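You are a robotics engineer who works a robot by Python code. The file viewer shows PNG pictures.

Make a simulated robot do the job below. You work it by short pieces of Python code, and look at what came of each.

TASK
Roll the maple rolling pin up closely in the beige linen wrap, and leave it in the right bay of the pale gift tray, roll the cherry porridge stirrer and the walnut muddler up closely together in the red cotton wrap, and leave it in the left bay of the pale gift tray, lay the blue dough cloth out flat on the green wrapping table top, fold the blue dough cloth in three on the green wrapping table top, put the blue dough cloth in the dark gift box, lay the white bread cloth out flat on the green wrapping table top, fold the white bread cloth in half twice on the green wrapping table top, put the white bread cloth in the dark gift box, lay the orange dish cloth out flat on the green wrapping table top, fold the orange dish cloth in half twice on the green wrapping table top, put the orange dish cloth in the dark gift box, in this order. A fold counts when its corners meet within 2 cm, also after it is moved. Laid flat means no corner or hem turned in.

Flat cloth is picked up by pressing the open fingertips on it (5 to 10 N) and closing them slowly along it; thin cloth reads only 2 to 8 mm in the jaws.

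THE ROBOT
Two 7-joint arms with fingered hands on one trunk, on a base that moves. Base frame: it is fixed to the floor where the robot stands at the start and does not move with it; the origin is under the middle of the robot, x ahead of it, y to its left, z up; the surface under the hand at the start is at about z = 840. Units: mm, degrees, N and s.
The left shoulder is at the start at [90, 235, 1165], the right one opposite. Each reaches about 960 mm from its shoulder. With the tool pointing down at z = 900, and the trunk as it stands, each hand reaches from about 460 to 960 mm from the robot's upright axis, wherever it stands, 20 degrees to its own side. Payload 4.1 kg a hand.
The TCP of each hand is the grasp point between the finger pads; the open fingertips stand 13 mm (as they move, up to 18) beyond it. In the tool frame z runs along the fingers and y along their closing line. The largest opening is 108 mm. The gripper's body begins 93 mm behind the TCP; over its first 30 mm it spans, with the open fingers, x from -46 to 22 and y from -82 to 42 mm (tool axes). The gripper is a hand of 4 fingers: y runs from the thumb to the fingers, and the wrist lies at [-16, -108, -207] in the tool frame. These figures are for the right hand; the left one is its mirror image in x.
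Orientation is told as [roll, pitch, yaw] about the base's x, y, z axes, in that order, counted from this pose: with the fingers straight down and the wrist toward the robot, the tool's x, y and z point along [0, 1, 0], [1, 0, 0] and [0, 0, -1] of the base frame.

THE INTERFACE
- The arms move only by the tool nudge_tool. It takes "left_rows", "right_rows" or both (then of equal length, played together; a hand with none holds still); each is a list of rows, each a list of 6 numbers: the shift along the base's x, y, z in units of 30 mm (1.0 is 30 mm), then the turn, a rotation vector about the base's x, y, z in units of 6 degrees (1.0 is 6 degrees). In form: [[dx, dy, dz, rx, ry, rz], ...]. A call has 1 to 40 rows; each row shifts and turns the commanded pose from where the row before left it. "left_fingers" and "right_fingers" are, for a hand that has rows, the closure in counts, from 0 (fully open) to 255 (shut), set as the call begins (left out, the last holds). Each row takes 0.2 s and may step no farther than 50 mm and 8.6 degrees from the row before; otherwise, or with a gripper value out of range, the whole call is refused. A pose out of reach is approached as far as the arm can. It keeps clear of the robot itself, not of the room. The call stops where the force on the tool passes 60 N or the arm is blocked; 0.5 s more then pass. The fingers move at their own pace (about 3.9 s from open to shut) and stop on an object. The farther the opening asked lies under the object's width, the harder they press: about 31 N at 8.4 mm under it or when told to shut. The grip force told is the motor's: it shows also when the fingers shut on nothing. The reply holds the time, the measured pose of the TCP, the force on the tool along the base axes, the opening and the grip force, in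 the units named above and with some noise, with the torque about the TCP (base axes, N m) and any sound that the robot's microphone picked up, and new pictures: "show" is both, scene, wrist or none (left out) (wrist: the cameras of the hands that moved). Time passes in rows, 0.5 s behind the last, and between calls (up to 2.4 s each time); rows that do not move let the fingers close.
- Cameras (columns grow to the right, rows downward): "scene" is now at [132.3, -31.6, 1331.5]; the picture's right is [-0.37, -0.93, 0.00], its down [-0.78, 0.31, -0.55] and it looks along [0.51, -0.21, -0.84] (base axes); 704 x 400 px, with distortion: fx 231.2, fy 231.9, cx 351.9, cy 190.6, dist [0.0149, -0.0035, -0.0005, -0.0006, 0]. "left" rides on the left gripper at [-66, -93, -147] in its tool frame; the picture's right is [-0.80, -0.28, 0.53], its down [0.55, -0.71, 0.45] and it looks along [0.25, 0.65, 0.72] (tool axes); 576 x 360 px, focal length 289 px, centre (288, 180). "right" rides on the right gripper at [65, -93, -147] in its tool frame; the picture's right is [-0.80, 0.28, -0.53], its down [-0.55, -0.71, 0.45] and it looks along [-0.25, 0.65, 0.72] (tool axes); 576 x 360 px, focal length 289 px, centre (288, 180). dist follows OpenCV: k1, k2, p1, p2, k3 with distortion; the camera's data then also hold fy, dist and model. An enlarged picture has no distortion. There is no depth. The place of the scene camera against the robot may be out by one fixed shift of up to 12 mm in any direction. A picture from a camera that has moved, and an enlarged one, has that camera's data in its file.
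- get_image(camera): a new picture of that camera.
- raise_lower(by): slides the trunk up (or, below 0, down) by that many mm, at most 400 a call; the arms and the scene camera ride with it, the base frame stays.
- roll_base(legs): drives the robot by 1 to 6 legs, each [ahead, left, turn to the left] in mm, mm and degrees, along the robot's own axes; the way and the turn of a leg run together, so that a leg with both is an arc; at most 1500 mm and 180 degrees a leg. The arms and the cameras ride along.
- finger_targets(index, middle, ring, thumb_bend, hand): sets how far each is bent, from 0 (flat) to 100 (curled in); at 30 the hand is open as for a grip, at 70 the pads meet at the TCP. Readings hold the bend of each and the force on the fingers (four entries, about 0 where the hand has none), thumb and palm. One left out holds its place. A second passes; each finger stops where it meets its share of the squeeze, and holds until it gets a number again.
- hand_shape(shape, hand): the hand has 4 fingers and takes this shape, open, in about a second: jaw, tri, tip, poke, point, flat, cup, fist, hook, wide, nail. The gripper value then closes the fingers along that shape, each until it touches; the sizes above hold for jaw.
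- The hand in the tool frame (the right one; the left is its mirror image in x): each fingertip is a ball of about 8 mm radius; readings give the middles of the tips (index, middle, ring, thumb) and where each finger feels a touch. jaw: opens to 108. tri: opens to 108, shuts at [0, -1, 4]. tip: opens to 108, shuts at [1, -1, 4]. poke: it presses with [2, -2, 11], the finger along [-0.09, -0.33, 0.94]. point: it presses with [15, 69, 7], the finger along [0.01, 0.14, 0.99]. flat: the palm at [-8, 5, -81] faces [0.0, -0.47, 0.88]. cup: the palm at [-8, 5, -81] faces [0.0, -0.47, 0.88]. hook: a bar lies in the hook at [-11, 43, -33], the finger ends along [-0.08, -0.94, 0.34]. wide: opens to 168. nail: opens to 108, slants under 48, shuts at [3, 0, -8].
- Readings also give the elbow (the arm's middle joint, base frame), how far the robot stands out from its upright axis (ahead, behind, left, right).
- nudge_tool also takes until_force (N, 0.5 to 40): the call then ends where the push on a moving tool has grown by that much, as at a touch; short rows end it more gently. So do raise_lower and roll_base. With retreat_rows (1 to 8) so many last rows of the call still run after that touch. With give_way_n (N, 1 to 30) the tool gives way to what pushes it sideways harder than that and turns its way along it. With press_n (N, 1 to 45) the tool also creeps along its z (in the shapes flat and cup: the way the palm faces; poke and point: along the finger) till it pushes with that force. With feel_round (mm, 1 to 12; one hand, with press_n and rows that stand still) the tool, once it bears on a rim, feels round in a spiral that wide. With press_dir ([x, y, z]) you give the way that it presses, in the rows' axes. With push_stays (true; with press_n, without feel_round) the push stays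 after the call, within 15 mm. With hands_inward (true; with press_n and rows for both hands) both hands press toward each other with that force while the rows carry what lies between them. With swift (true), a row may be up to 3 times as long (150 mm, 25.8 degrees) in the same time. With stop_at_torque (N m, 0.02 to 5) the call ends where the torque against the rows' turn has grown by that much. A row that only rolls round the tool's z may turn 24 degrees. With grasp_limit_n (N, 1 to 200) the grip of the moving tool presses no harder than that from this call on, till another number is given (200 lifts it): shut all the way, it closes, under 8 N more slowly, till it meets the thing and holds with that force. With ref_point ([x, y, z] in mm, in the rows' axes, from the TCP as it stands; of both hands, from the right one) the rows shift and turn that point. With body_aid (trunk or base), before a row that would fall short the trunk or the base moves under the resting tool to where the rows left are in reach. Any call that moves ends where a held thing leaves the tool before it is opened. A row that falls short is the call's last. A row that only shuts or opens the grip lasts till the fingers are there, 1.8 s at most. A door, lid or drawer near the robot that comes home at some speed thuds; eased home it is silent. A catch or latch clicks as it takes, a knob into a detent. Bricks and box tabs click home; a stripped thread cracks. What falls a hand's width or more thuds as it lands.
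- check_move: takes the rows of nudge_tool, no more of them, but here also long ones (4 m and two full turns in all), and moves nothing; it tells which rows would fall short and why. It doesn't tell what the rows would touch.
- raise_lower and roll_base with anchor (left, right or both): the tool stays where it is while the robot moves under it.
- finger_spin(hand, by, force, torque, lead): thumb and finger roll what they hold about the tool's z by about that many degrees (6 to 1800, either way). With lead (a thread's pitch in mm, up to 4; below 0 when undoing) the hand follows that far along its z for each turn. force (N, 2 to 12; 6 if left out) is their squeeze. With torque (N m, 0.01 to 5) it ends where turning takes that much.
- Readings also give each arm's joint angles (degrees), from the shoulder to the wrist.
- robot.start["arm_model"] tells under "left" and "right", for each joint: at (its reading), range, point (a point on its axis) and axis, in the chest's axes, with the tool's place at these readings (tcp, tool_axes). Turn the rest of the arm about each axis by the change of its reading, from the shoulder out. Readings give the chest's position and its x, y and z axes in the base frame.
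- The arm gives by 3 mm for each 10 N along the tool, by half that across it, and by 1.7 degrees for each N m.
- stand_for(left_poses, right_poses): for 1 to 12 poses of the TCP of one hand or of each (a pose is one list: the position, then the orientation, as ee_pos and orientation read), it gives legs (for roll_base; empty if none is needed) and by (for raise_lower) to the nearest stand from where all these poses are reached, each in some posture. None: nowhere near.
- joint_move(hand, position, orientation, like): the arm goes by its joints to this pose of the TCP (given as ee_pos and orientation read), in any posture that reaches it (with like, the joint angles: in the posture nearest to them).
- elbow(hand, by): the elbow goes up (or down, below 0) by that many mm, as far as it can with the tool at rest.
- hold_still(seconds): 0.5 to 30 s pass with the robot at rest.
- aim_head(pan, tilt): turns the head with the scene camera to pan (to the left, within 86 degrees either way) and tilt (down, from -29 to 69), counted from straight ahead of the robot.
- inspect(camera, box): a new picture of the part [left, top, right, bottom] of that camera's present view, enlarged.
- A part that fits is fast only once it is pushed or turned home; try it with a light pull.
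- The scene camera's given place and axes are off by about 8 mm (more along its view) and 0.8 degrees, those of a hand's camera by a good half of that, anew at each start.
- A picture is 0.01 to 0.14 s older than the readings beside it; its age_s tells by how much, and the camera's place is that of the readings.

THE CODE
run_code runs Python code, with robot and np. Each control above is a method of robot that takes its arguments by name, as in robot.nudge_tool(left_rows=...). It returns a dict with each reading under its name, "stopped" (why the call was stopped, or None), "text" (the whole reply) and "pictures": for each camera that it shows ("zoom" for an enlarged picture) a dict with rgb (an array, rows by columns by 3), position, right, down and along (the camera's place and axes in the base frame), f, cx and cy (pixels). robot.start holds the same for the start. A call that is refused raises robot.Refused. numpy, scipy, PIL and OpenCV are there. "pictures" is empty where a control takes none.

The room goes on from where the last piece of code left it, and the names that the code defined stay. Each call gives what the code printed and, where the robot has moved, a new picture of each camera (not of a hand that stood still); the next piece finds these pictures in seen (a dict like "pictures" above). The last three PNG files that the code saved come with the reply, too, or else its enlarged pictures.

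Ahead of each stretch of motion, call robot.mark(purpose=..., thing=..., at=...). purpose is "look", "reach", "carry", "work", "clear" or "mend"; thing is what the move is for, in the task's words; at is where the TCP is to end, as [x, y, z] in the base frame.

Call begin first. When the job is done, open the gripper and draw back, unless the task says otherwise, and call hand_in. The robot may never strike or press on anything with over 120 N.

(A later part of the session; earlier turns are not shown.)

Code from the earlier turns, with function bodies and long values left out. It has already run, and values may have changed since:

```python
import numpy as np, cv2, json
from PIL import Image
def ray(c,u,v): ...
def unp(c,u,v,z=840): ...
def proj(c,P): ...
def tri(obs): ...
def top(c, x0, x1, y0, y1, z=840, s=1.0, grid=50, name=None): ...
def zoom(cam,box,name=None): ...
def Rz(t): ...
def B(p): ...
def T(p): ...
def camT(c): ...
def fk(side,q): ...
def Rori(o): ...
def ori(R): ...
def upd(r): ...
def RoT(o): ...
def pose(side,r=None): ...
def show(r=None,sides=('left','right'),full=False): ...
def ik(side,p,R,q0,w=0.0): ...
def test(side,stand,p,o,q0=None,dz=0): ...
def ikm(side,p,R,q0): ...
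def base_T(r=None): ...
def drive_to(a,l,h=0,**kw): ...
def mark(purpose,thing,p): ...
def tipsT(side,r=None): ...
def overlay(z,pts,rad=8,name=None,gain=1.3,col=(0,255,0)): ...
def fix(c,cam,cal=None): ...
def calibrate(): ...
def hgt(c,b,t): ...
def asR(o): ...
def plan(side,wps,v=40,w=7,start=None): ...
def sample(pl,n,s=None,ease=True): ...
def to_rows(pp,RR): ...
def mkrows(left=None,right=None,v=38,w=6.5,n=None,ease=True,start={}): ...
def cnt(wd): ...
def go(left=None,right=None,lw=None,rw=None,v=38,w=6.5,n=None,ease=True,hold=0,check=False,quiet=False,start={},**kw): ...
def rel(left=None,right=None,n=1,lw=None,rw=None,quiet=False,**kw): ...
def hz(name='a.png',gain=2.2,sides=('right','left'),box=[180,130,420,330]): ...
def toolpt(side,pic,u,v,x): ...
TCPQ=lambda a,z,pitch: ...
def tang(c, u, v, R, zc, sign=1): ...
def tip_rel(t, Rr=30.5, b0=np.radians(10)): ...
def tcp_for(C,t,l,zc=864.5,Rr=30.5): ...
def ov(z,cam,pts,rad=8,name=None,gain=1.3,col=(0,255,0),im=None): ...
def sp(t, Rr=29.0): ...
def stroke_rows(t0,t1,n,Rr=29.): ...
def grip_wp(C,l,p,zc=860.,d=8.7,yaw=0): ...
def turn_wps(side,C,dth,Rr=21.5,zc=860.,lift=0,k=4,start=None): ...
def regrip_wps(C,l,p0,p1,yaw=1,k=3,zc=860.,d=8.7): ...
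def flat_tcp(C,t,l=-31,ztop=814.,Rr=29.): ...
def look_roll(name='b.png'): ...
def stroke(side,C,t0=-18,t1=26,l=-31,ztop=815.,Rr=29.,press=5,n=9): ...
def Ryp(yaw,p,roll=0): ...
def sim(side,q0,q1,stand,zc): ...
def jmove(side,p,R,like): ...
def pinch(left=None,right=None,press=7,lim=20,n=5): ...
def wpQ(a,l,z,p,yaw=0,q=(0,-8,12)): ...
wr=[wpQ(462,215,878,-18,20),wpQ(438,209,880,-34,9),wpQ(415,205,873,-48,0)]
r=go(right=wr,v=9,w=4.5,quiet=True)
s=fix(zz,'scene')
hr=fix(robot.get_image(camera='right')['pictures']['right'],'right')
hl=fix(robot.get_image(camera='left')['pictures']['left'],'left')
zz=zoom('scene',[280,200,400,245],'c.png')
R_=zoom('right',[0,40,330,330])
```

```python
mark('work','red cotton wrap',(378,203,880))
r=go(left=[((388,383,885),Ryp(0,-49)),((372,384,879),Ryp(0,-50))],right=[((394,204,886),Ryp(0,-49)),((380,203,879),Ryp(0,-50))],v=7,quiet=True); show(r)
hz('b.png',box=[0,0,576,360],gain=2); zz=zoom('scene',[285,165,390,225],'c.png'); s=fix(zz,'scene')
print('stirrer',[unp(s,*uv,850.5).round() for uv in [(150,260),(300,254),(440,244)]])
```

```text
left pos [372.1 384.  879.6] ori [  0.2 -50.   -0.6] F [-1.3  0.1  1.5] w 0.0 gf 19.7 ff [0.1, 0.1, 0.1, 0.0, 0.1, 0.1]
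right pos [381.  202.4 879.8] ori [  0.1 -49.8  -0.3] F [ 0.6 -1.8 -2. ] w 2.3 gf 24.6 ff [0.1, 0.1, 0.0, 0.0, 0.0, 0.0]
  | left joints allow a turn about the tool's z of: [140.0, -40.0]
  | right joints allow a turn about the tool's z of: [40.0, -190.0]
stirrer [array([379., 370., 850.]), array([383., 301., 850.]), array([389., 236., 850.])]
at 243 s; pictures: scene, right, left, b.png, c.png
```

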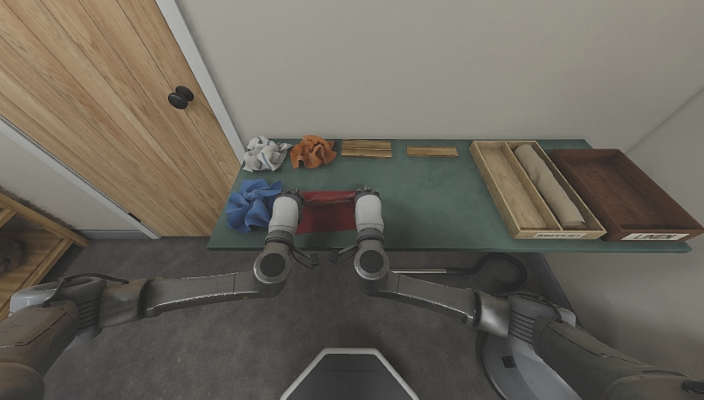

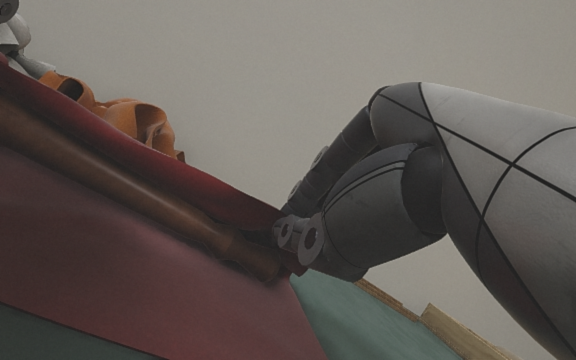

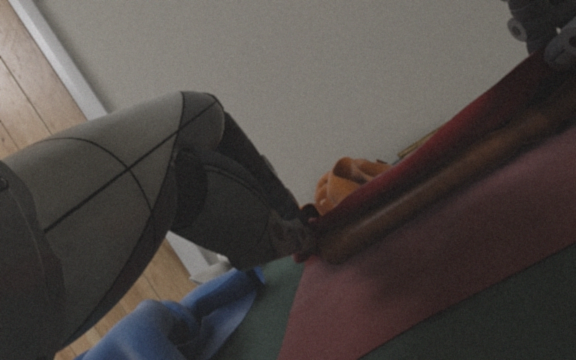

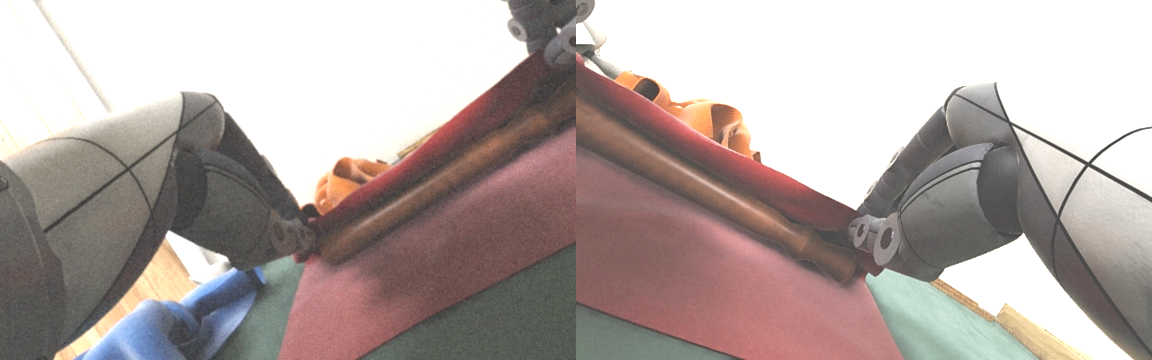

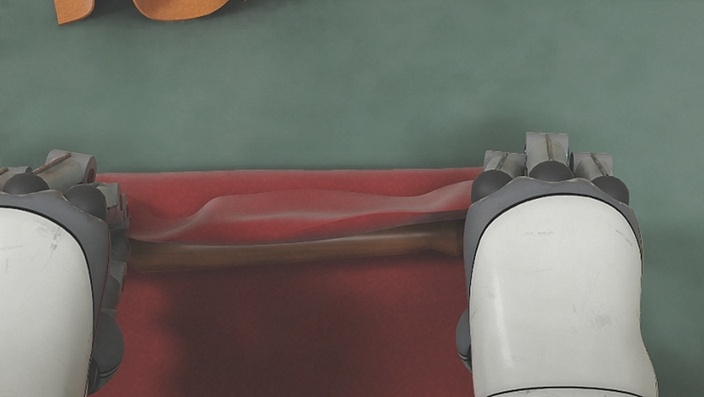

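```python
mark('clear','red cotton wrap',(330,200,905))
r=rel(left=(-6,0,2),right=(-6,0,2),n=5,lw=32,rw=32,quiet=True)
r=go(left=[((355,384,902),Ryp(0,-42)),((322,380,905),Ryp(2,-2))],right=[((363,202,902),Ryp(0,-42)),((328,197,905),Ryp(2,-2))],v=[12,20],quiet=True); show(r)
hz('b.png',box=[0,0,576,360],gain=2); zz=zoom('scene',[280,165,400,245],'c.png'); s=fix(zz,'scene')
hr=fix(robot.get_image(camera='right')['pictures']['right'],'right');hl=fix(robot.get_image(camera='left')['pictures']['left'],'left')
a=top(hr,260,460,140,440,z=840,s=2.3,grid=20); c=top(hl,260,460,140,440,z=840,s=2.3,grid=20)
Image.fromarray(np.hstack([c,a])).save('a.png')
```

```text
left pos [322.5 379.8 905. ] ori [ 0.4 -2.3  2.1] F [-0.9 -0.5  1.4] w 32.8 gf 0.0 ff [0.0, 0.1, 0.0, 0.0, 0.1, 0.0]
right pos [327.1 197.4 904.9] ori [ 0.2 -2.   2. ] F [-1.1 -1.6  0.3] w 32.5 gf 0.0 ff [0.0, 0.0, 0.0, 0.0, 0.0, 0.0]
  | left joints allow a turn about the tool's z of: [280.0, -20.0]
  | right joints allow a turn about the tool's z of: [20.0, -280.0]
at 247 s; pictures: scene, right, left, b.png, c.png, a.png
```

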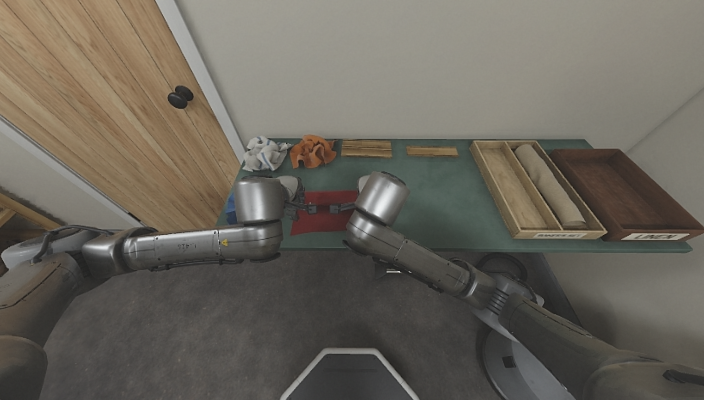

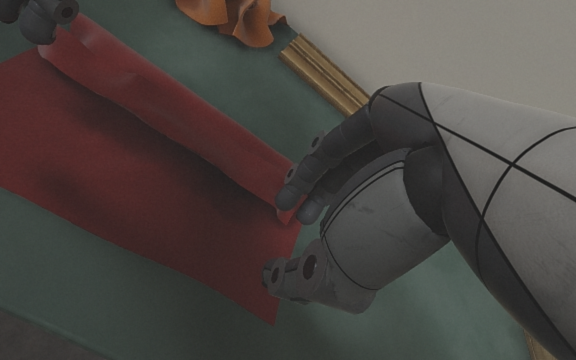

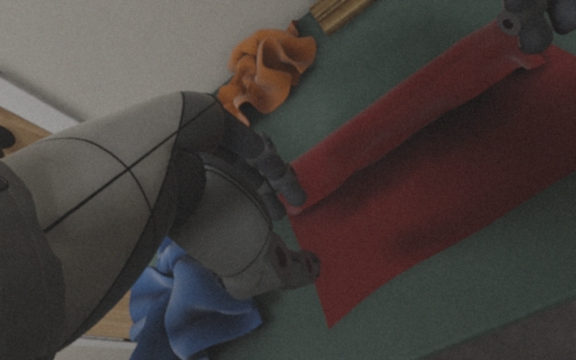

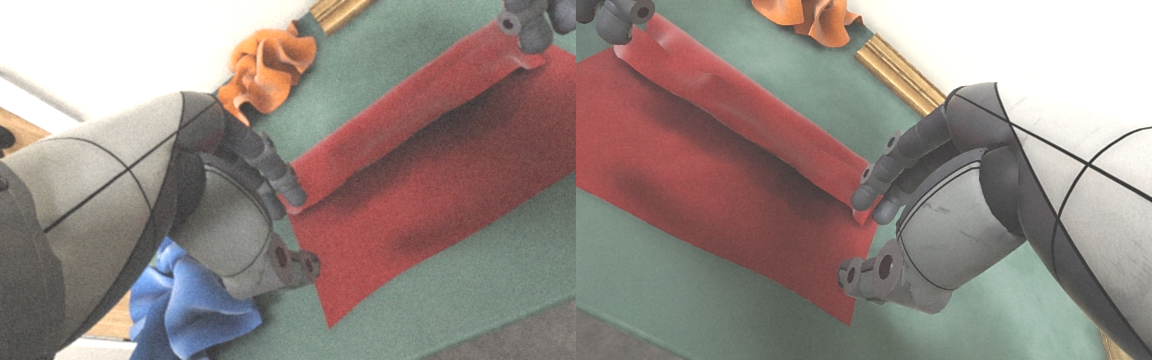

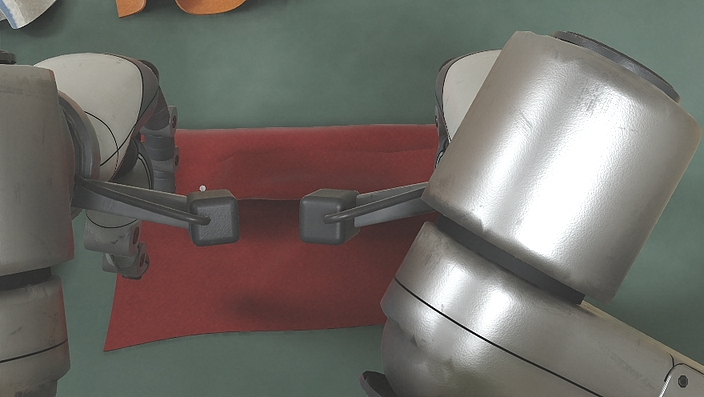

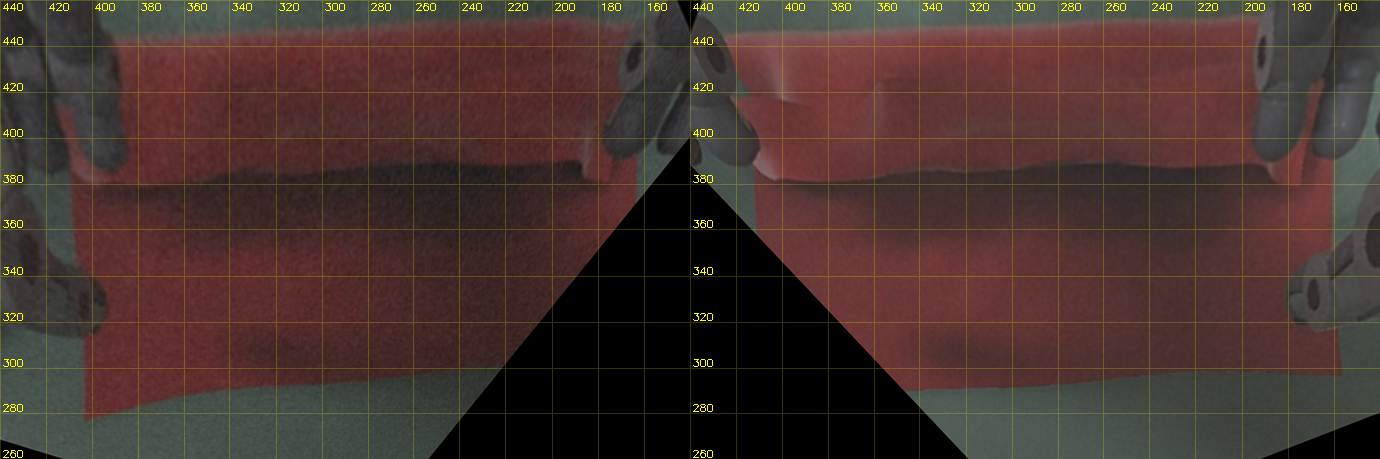

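```python
mark('reach','red cotton wrap',(332,192,853))
r=go(left=[((320,373,868),(0,-0.5,3)),((320,372,854),(0,-0.5,3))],right=[((332,193,868),(0,-0.5,3)),((332,192,854),(0,-0.5,3))],v=[18,9],quiet=True)
mark('work','red cotton wrap',(455,192,880))
r=pinch(True,True,press=8,lim=25,n=7)
r=go(left=[((325,372,875),(0,6,3))],right=[((336,192,875),(0,6,3))],v=8,quiet=True); show(r)
hz('b.png',box=[0,0,576,360],gain=2); zz=zoom('scene',[280,165,400,245],'c.png'); s=fix(zz,'scene')
hr=fix(robot.get_image(camera='right')['pictures']['right'],'right');hl=fix(robot.get_image(camera='left')['pictures']['left'],'left')
a=top(hr,260,460,140,440,z=856,s=2.3,grid=20); c=top(hl,260,460,140,440,z=856,s=2.3,grid=20)
Image.fromarray(np.hstack([c,a])).save('a.png')
```

```text
left pos [319.1 372.1 853.4] ori [-0.1 -0.5  2.9] F [-1.2 -1.2  7.6] w 33.0 gf 0.0 ff [0.0, 0.1, 0.1, 0.1, 1.6, 0.0]
right pos [332.6 192.2 853.1] ori [ 0.  -0.7  3.2] F [-0.8 -2.2  9.9] w 33.0 gf 0.0 ff [0.0, 0.1, 0.1, 0.1, 5.5, 0.1]
  | left joints allow a turn about the tool's z of: [280.0, -30.0]
  | right joints allow a turn about the tool's z of: [20.0, -270.0]
left pos [319.6 372.1 853.3] ori [-0.3 -0.5  2.9] F [-0.8  0.4  8.4] w 0.0 gf 25.0 ff [0.0, 0.0, 0.1, 0.1, 0.1, 0.0]
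   q [34.2, 45.0, -67.6, 129.9, 10.1, -90.7, 84.9] elbow [  95.  701. 1019.] tips [[323.4, 362.2, 848.3], [312.6, 381.9, 852.6], [318.2, 400.0, 852.5], [317.0, 370.1, 850.2]]
right pos [332.3 192.2 854. ] ori [ 0.  -0.8  3.2] F [-1.1 -0.7  6.1] w 0.0 gf 24.5 ff [0.1, 0.1, 0.0, 0.1, 2.3, 0.0]
   q [25.0, 19.1, -53.6, 119.7, -1.1, -97.3, 60.1] elbow [ 67. -95. 916.] tips [[333.8, 201.2, 850.4], [331.7, 180.3, 849.8], [333.9, 164.6, 853.8], [324.4, 192.2, 850.0]]
  | left joints allow a turn about the tool's z of: [280.0, -30.0]
  | right joints allow a turn about the tool's z of: [20.0, -270.0]
left pos [325.8 372.8 870.9] ori [0.1 6.1 3. ] F [-1.2 -1.   1.2] w 0.0 gf 3.2 ff [0.1, 0.0, 0.0, 0.0, 0.1, 0.1]
right pos [336.1 191.9 872. ] ori [-0.1  5.9  2.9] F [-0.3  0.5 -1.2] w 0.0 gf 25.0 ff [0.0, 0.0, 0.0, 0.1, 0.1, 0.1]
  | left joints allow a turn about the tool's z of: [260.0, -50.0]
  | right joints allow a turn about the tool's z of: [20.0, -260.0]
at 255 s; pictures: scene, right, left, b.png, c.png, a.png
```

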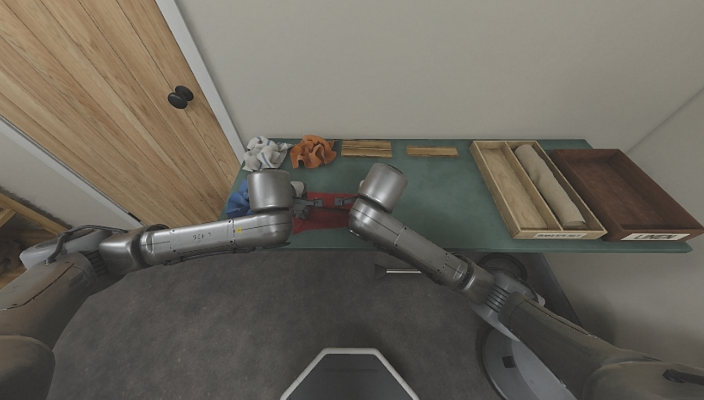

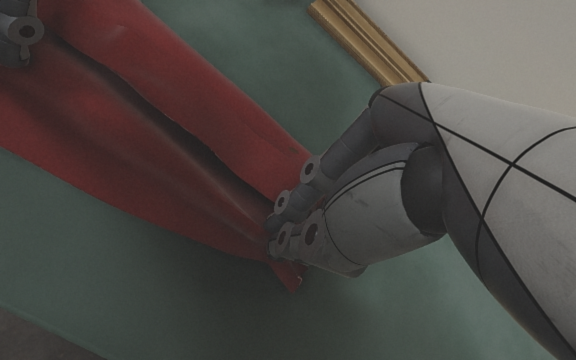

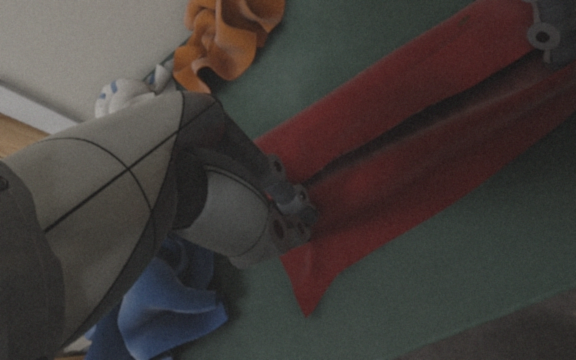

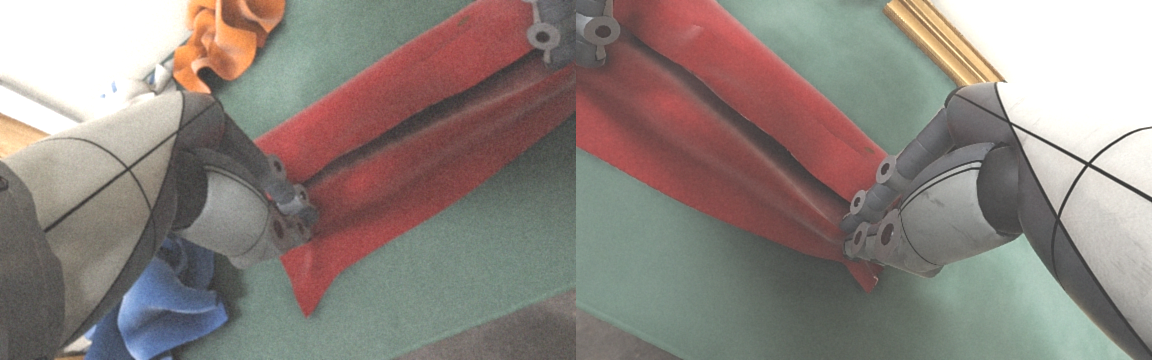

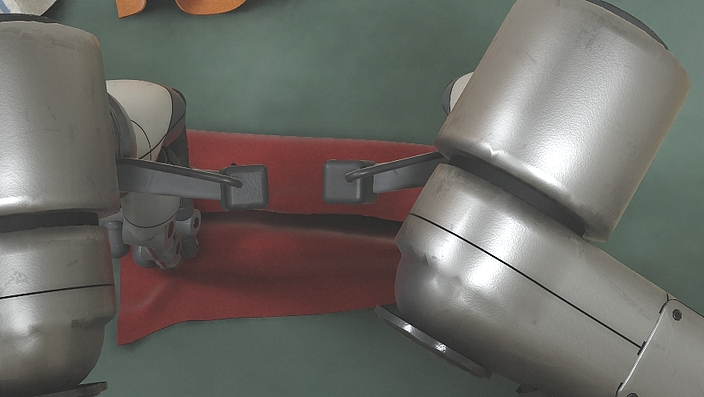

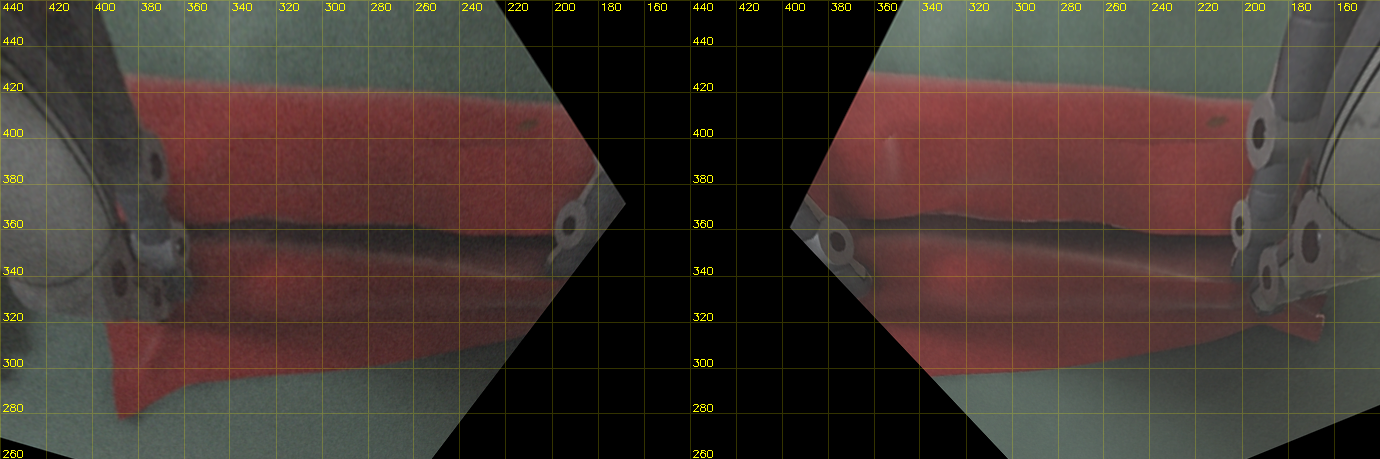

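```python
mark('mend','red cotton wrap',(323,366,853))
r=go(left=[((323,367,868),(0,0,0))],n=7,lw=38,quiet=True)
r=go(left=[((323,366,853.5),(0,0,0))],v=8,quiet=True)
r=rel(left=(0,0,0),n=4,press_n=10,quiet=True); show(r,['left'],full=True)
r=rel(left=(0,0,0),n=8,lw=0,press_n=10,grasp_limit_n=7,quiet=True); show(r,['left'],full=True)
L=zoom('left',[200,130,440,330]); ov(L,'left',[],name='b.png',gain=2.5)
```

```text
left pos [323.9 365.9 853.1] ori [ 0.2 -0.4 -0.2] F [-1.6  0.1 11.7] w 39.5 gf 0.0 ff [0.0, 0.0, 0.1, 0.0, 4.7, 0.1]
   q [34.7, 44.6, -67.4, 129.1, 10.8, -89.0, 81.8] elbow [  98.  699. 1019.] tips [[349.6, 357.4, 849.8], [349.9, 374.8, 849.6], [351.0, 393.1, 852.9], [296.2, 367.1, 850.1]]
  | left joints allow a turn about the tool's z of: [240.0, -30.0]
left pos [323.  366.  854.5] ori [ 0.1 -0.2 -0.3] F [-1.2 -0.1  8.2] w 0.0 gf 7.6 ff [0.0, 0.1, 0.1, 0.1, 5.7, 0.0]
   q [34.7, 44.6, -67.2, 129.4, 11.2, -89.3, 81.7] elbow [  98.  699. 1020.] tips [[325.2, 356.9, 851.2], [323.5, 376.0, 849.9], [323.4, 394.4, 854.7], [312.4, 365.6, 849.5]]
  | left joints allow a turn about the tool's z of: [240.0, -30.0]
at 264 s; pictures: scene, left, b.png
```

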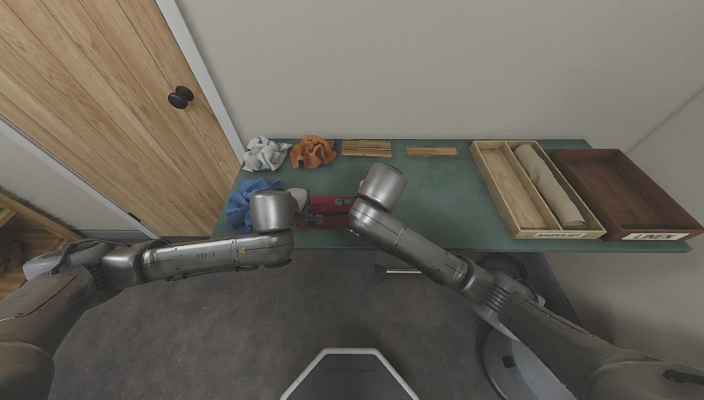

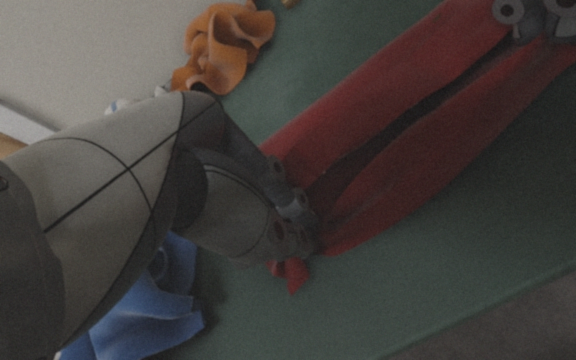

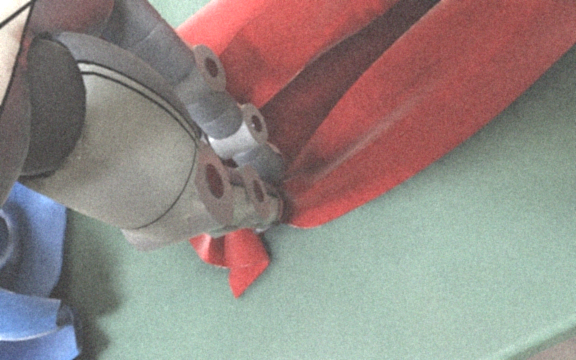

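```python
mark('work','red cotton wrap',(440,366,880))
r=go(left=[((330,366,873),(0,6,0))],v=8,lw=0,grasp_limit_n=22,quiet=True); show(r)
zz=zoom('scene',[280,165,400,245],'c.png'); s=fix(zz,'scene')
hr=fix(robot.get_image(camera='right')['pictures']['right'],'right');hl=fix(robot.get_image(camera='left')['pictures']['left'],'left')
a=top(hr,260,460,140,440,z=856,s=2.3,grid=20); c=top(hl,260,460,140,440,z=856,s=2.3,grid=20)
Image.fromarray(np.hstack([c,a])).save('a.png')
```

```text
left pos [330.9 366.6 869.3] ori [-0.1  6.2  0.3] F [-0.3 -0.6  1.6] w 0.0 gf 22.0 ff [0.0, 0.0, 0.0, 0.0, 0.1, 0.0]
right pos [336.3 191.8 871.9] ori [-0.1  6.   2.9] F [ 0.1 -1.5 -0.8] w 0.0 gf 25.4 ff [0.0, 0.1, 0.0, 0.1, 0.0, 0.0]
  | left joints allow a turn about the tool's z of: [260.0, -30.0]
at 265 s; pictures: scene, left, c.png, a.png
```

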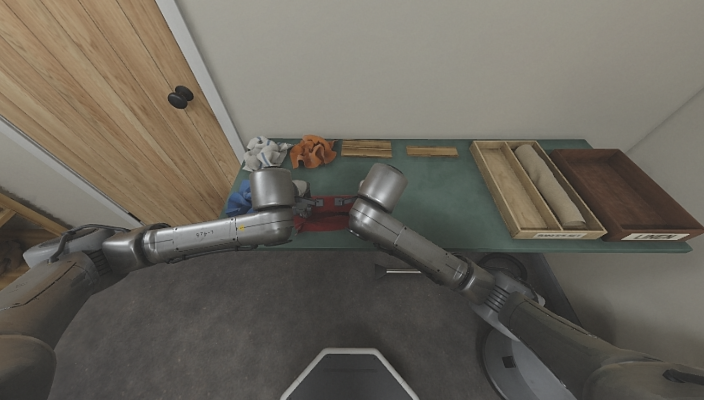

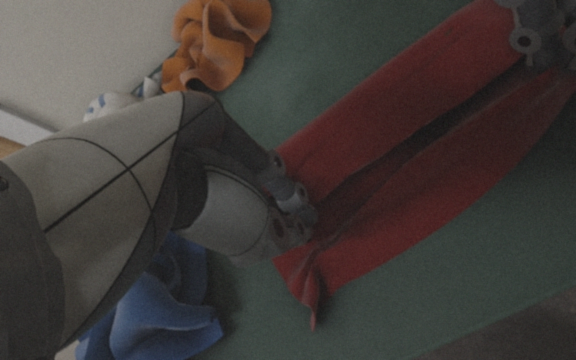

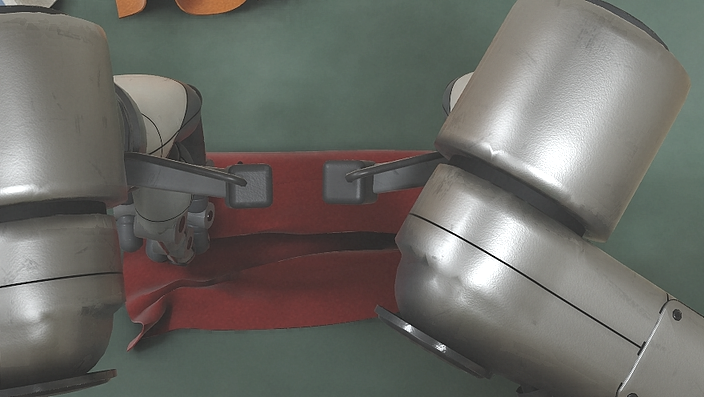

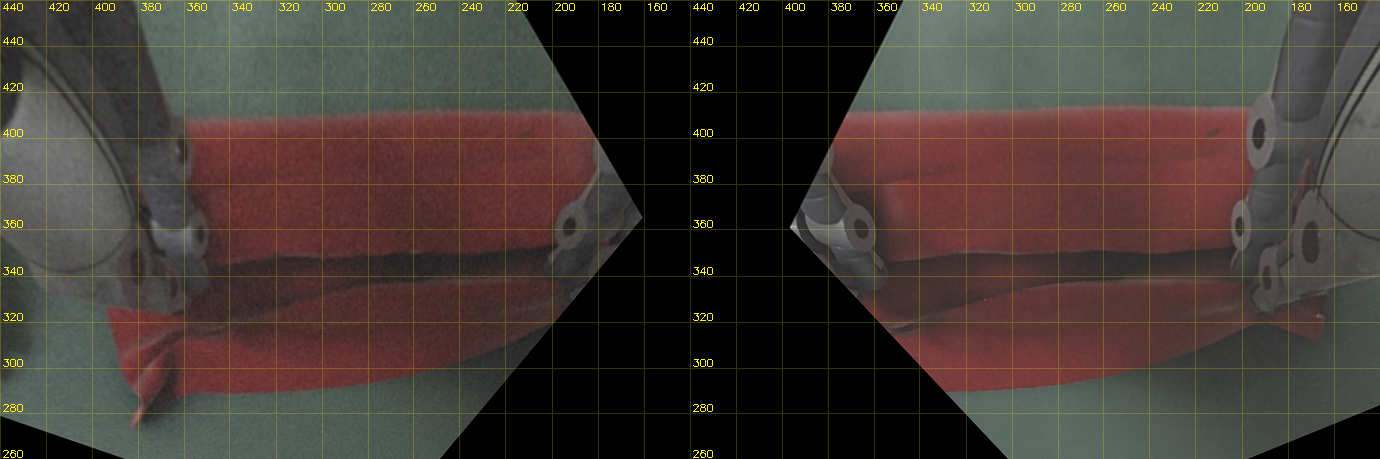

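```python
mark('mend','red cotton wrap',(314,360,853))
r=go(left=[((315,361,867),(0,0,0))],n=6,lw=25,quiet=True)
r=go(left=[((314,360,853.5),(0,-0.3,0))],v=8,quiet=True)
r=rel(left=(0,0,0),n=4,press_n=10,quiet=True); show(r,['left'],full=True)
r=rel(left=(0,0,0),n=7,lw=0,press_n=10,grasp_limit_n=25,quiet=True); show(r,['left'],full=True)
L=zoom('left',[200,130,440,330]); ov(L,'left',[],name='b.png',gain=2.5)
r=go(left=[((322,361,873),(0,6,0))],v=7,quiet=True); show(r,['left'],full=True)
L=zoom('left',[200,130,440,330]); ov(L,'left',[],name='a.png',gain=2.5)
zz=zoom('scene',[280,165,400,245],'c.png'); s=fix(zz,'scene')
```

```text
left pos [315.  360.2 852.7] ori [-0.  -0.5 -0.1] F [ 0.9 -0.6  9.4] w 20.5 gf 2.1 ff [0.1, 0.0, 0.0, 0.0, 0.0, 0.1]
   q [33.7, 43.6, -67.6, 130.2, 9.4, -90.6, 82.1] elbow [  94.  694. 1012.] tips [[331.6, 352.6, 848.7], [332.1, 368.9, 848.6], [329.3, 388.3, 853.2], [302.6, 359.7, 850.2]]
  | left joints allow a turn about the tool's z of: [240.0, -30.0]
left pos [314.8 360.2 852.8] ori [-0.  -0.5 -0.1] F [-1.  -0.3  8.9] w 4.4 gf 25.0 ff [0.5, 0.0, 0.0, 0.0, 0.0, 0.0]
   q [33.7, 43.5, -67.5, 130.1, 9.4, -90.6, 82.0] elbow [  94.  693. 1011.] tips [[323.4, 350.4, 849.1], [321.8, 369.3, 850.1], [320.2, 388.7, 852.8], [312.4, 358.4, 852.7]]
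  | left joints allow a turn about the tool's z of: [240.0, -30.0]
left pos [321.2 361.1 869.1] ori [ 0.1  6.3 -0. ] F [-1.5  0.2  0.6] w 1.6 gf 25.2 ff [0.0, 0.0, 0.0, 0.0, 0.0, 0.0]
   q [37.3, 43.4, -63.1, 130.0, 22.0, -93.9, 80.0] elbow [ 114.  689. 1027.] tips [[330.8, 350.1, 863.8], [327.8, 370.2, 865.6], [325.4, 390.3, 869.0], [319.5, 359.2, 868.2]]
  | left joints allow a turn about the tool's z of: [260.0, -40.0]
at 273 s; pictures: scene, left, b.png, a.png, c.png
```

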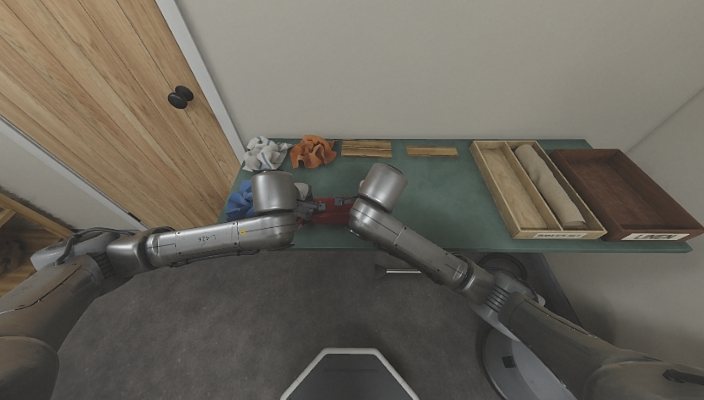

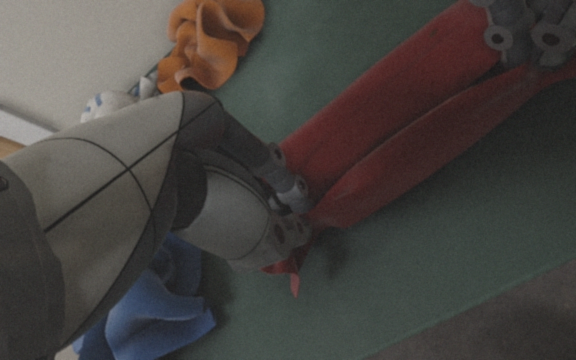

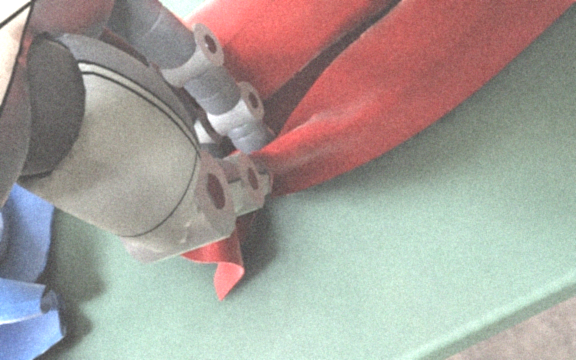

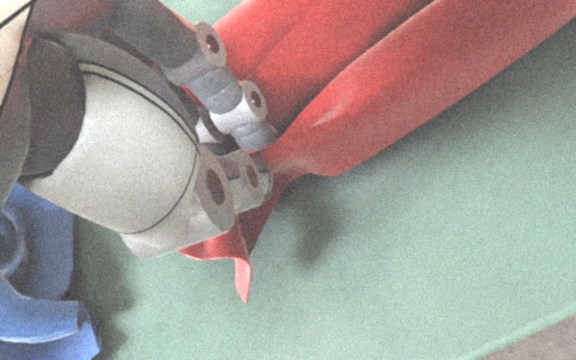

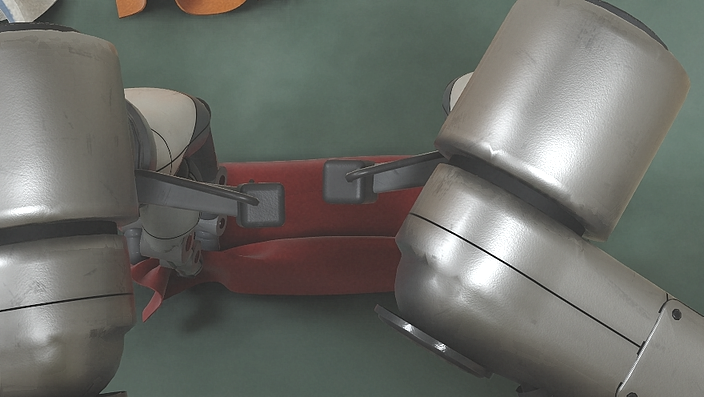

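```python
print('far stick',[tang(s,u,v,13,851.5,-1) for u,v in [(232,162),(320,160),(400,155)]])
def w2(path,ll=362,lr=192,dr=9,yl=0,yr=2):
    return [wpQ(a,ll,z,p,yl,q=(0,3,12)) for a,z,p in path],[wpQ(a+dr,lr,z,p,yr,q=(0,3,12)) for a,z,p in path]
wl,wr=w2([(332,870,16),(355,874,30),(385,875,42),(412,874,50)])
mark('work','red cotton wrap',wr[-1][0])
c=go(left=wl,right=wr,v=9,w=4,check=True)
if 'every row' in c['text']:
    r=go(left=wl,right=wr,v=8,w=4,quiet=True); show(r)
    hz('b.png',box=[0,0,576,360],gain=2); zz=zoom('scene',[285,160,390,220],'c.png'); s=fix(zz,'scene')
```

```text
far stick [array([387.1, 345.4]), array([389.3, 290.1]), array([393.9, 239.6])]
check 15 every row is in reach
left fingertips at the last pose, as now bent (base frame): [[518.0, 184.0, 874.0], [524.0, 202.0, 877.0], [530.0, 220.0, 882.0], [516.0, 194.0, 885.0]]
right fingertips at the last pose, as now bent (base frame): [[470.0, 42.0, 880.0], [461.0, 23.0, 882.0], [460.0, 7.0, 884.0], [461.0, 36.0, 887.0]]
left pos [419.6 362.1 884.1] ori [-0.1 49.7 -0.1] F [-1.  -0.1  0.9] w 1.0 gf 24.8 ff [0.0, 0.0, 0.0, 0.0, 0.1, 0.0]
right pos [428.7 192.7 884.1] ori [-0.2 50.   2. ] F [ 2.2  1.  -0.4] w 0.0 gf 25.6 ff [0.1, 0.1, 0.1, 0.1, 0.1, 0.0]
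  | left joints allow a turn about the tool's z of: [80.0, -20.0]
  | right joints allow a turn about the tool's z of: [20.0, -70.0]
at 277 s; pictures: scene, right, left, b.png, c.png
```

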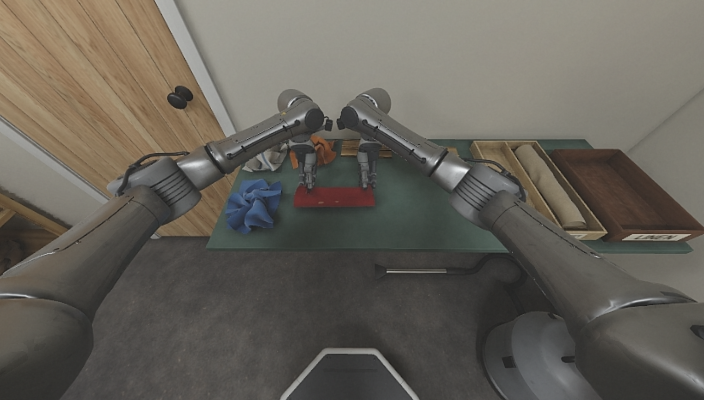

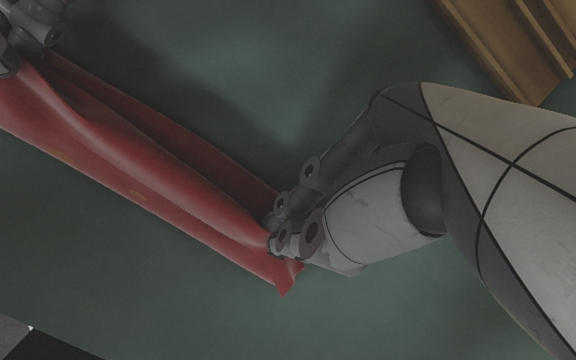

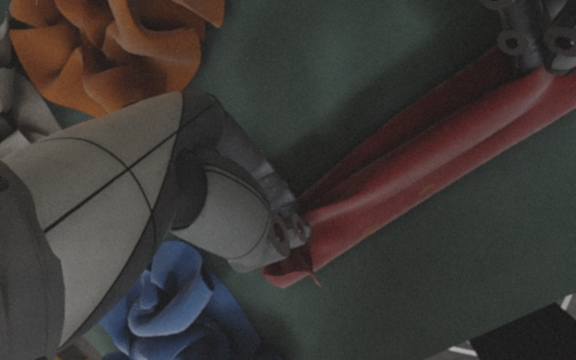

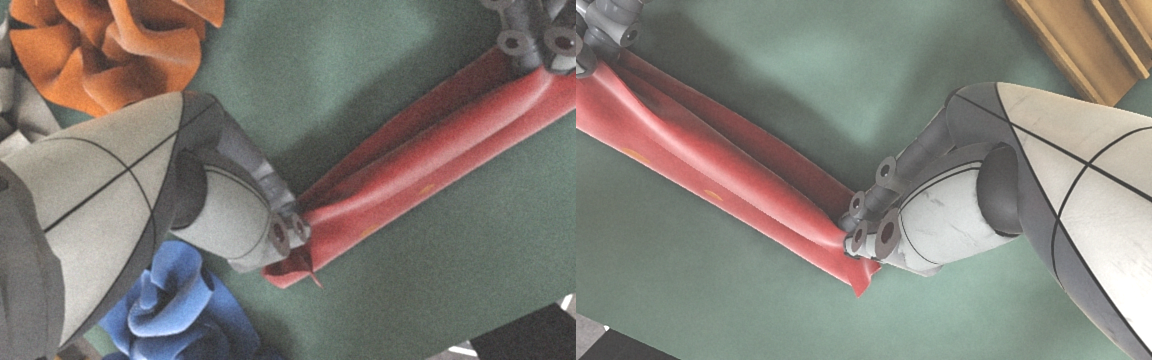

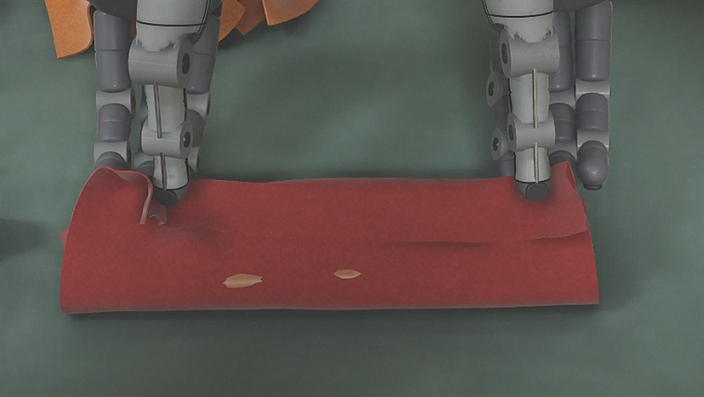

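```python
print('near stick',[tang(s,u,v,12,850.5) for u,v in [(80,312),(330,309),(580,304)]])
hr=fix(robot.get_image(camera='right')['pictures']['right'],'right');hl=fix(robot.get_image(camera='left')['pictures']['left'],'left')
a=top(hr,340,480,140,440,z=853,s=2.3,grid=20); c=top(hl,340,480,140,440,z=853,s=2.3,grid=20)
Image.fromarray(np.hstack([c,a])).save('a.png')
```

```text
near stick [array([383.3, 400.5]), array([386.4, 286.1]), array([390.6, 171. ])]
at 277 s; pictures: a.png
```

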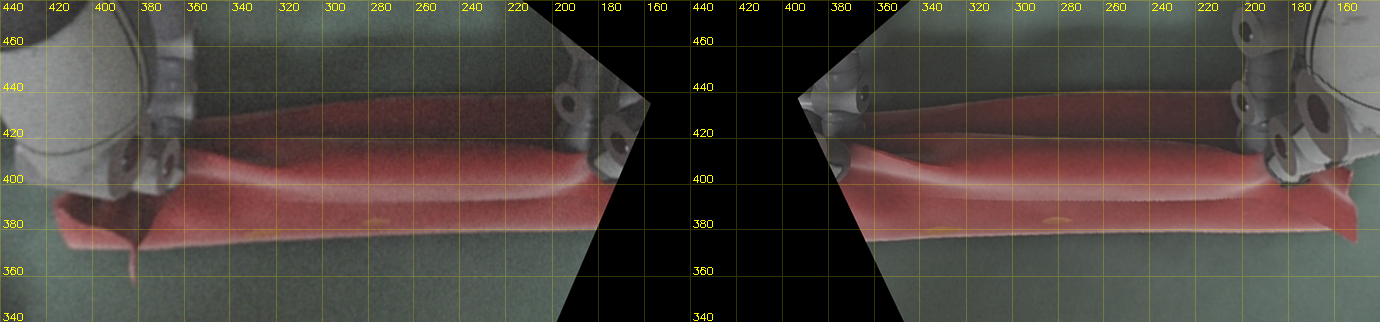

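```python
wl=[wpQ(432,364,873,58,0,q=(0,3,12)),wpQ(451,365,865,64,0,q=(0,3,12))]
wr=[wpQ(442,191,873,58,2,q=(0,3,12)),wpQ(462,190,865,64,2,q=(0,3,12))]
mark('work','red cotton wrap',wr[-1][0])
c=go(left=wl,right=wr,v=7,w=4,check=True)
if 'every row' in c['text']:
    r=go(left=wl,right=wr,v=7,w=4,quiet=True); show(r)
    hz('b.png',box=[0,0,576,360],gain=2); zz=zoom('scene',[285,160,390,220],'c.png'); s=fix(zz,'scene')
    hr=fix(robot.get_image(camera='right')['pictures']['right'],'right');hl=fix(robot.get_image(camera='left')['pictures']['left'],'left')
    a=top(hr,360,500,140,440,z=853,s=2.3,grid=20); c=top(hl,360,500,140,440,z=853,s=2.3,grid=20)
    Image.fromarray(np.hstack([c,a])).save('a.png')
```

```text
check 9 left hand would fall short: row 9 (row 9: the arm is stretched; short by 4.0 mm and 1.0 degrees; the last pose is in reach with the trunk moved by -50.0 mm; with body_aid the robot looks for a place from which the rows are in reach)
right hand would fall short: row 6, 7, 8 (row 6: the arm is stretched; short by 3.0 mm and 1.0 degrees; no clear posture reaches the last pose from here; it does with the base 100.0 mm ahead and 0.0 to the left; it does with the tool turned by [2.0, -23.0, -19.0] degrees about the base axes; with body_aid the robot looks for a place from which the rows are in reach)
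left fingertips at the last pose, as now bent (base frame): [[558.0, 181.0, 860.0], [560.0, 193.0, 867.0], [569.0, 209.0, 871.0], [556.0, 182.0, 875.0]]
right fingertips at the last pose, as now bent (base frame): [[508.0, 27.0, 868.0], [501.0, 6.0, 872.0], [500.0, -9.0, 873.0], [502.0, 19.0, 877.0]]
at 277 s; pictures: scene
```

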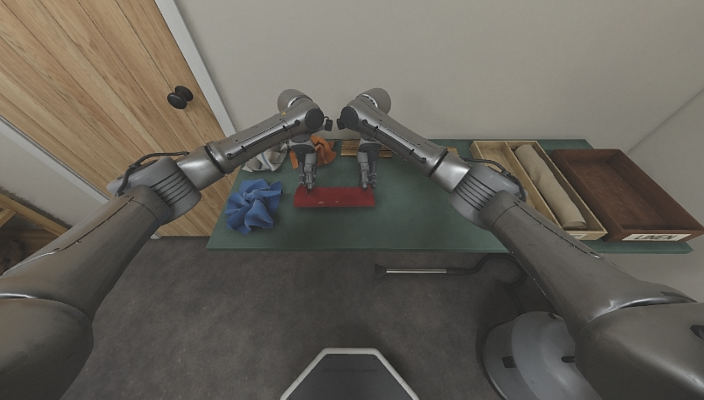

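```python
wl=[wpQ(432,364,873,51,0,q=(0,3,12)),wpQ(451,365,863,51,0,q=(0,3,12))]
wr=[wpQ(442,191,873,51,2,q=(0,3,12)),wpQ(462,190,863,51,2,q=(0,3,12))]
mark('work','red cotton wrap',wr[-1][0])
c=go(left=wl,right=wr,v=7,w=4,check=True)
if 'every row' in c['text']:
    r=go(left=wl,right=wr,v=7,w=4,quiet=True); show(r)
    hz('b.png',box=[0,0,576,360],gain=2); zz=zoom('scene',[285,160,390,220],'c.png'); s=fix(zz,'scene')
    hr=fix(robot.get_image(camera='right')['pictures']['right'],'right');hl=fix(robot.get_image(camera='left')['pictures']['left'],'left')
    a=top(hr,360,500,140,440,z=853,s=2.3,grid=20); c=top(hl,360,500,140,440,z=853,s=2.3,grid=20)
    Image.fromarray(np.hstack([c,a])).save('a.png')
```

```text
check 8 every row is in reach
left fingertips at the last pose, as now bent (base frame): [[559.0, 181.0, 861.0], [559.0, 194.0, 867.0], [567.0, 210.0, 871.0], [553.0, 183.0, 874.0]]
right fingertips at the last pose, as now bent (base frame): [[507.0, 27.0, 867.0], [499.0, 7.0, 871.0], [498.0, -9.0, 872.0], [499.0, 20.0, 875.0]]
left pos [458.6 364.  872.7] ori [ 0.1 51.3  0.1] F [-2.1 -3.5  2. ] w 1.0 gf 25.0 ff [0.0, 0.0, 0.0, 0.0, 0.1, 0.0]
right pos [470.3 190.6 872.2] ori [-0.1 51.1  1.8] F [ 1.5  4.1 -0.9] w 0.0 gf 25.5 ff [0.1, 0.0, 0.0, 0.1, 0.0, 0.0]
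  | left joints allow a turn about the tool's z of: [50.0, -20.0]
  | right joints allow a turn about the tool's z of: [10.0, -40.0]
at 279 s; pictures: scene, right, left, b.png, c.png, a.png
```

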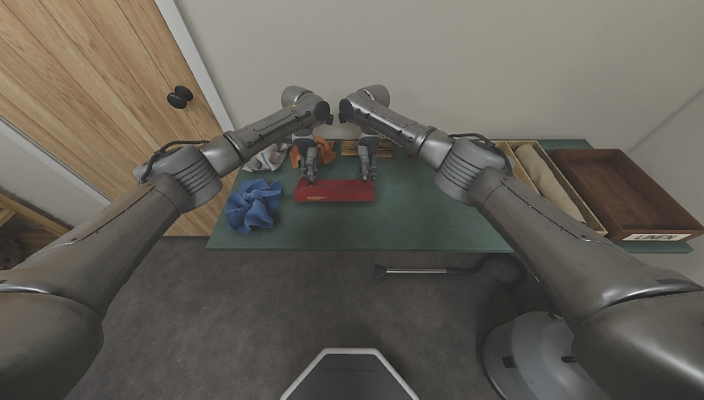

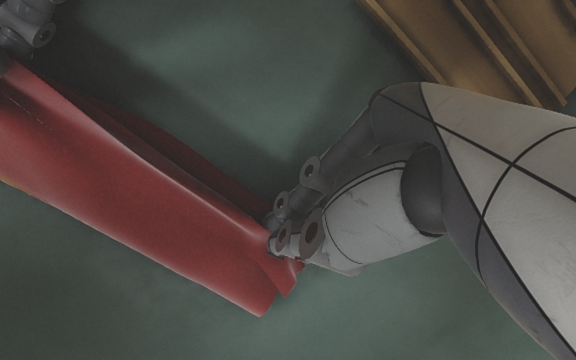

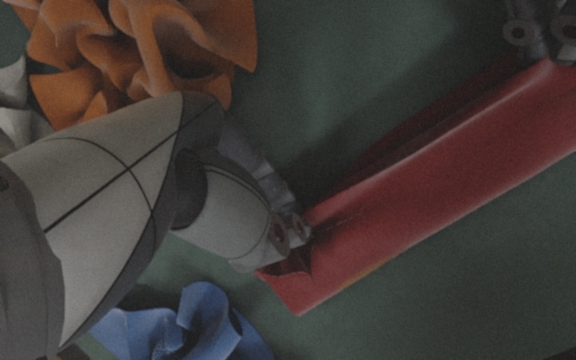

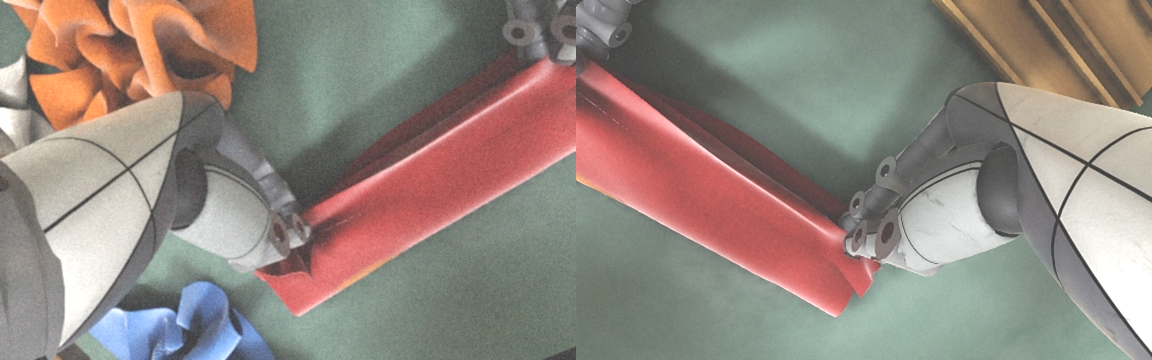

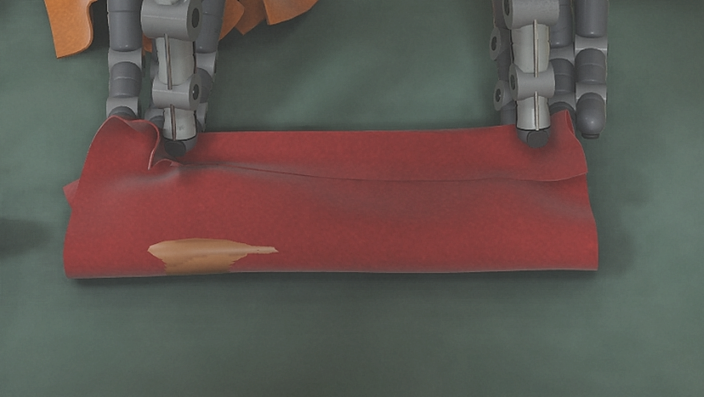

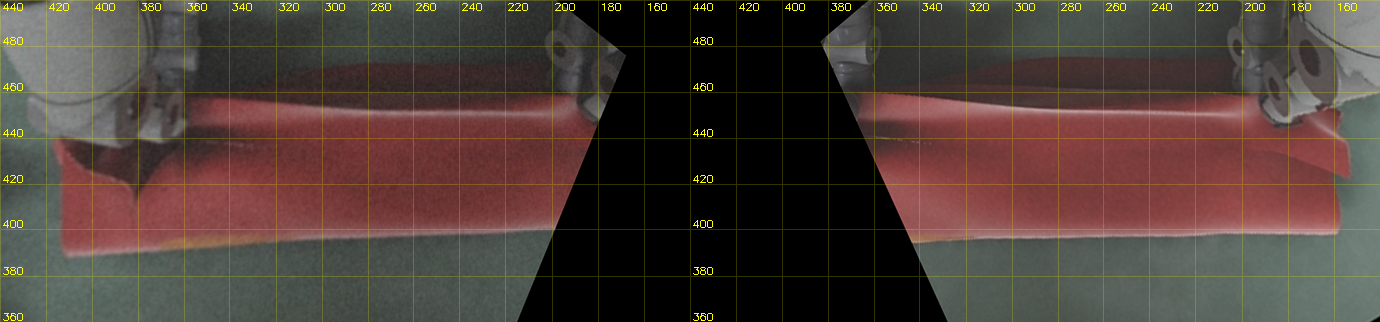

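```python
R_=zoom('right',[0,40,330,330]); ov(R_,'right',[],name='b.png',gain=3)
L=zoom('left',[240,30,576,330]); ov(L,'left',[],name='a.png',gain=3)
zz=zoom('scene',[288,172,340,208],'c.png')
```

```text
at 279 s; pictures: b.png, a.png, c.png
```

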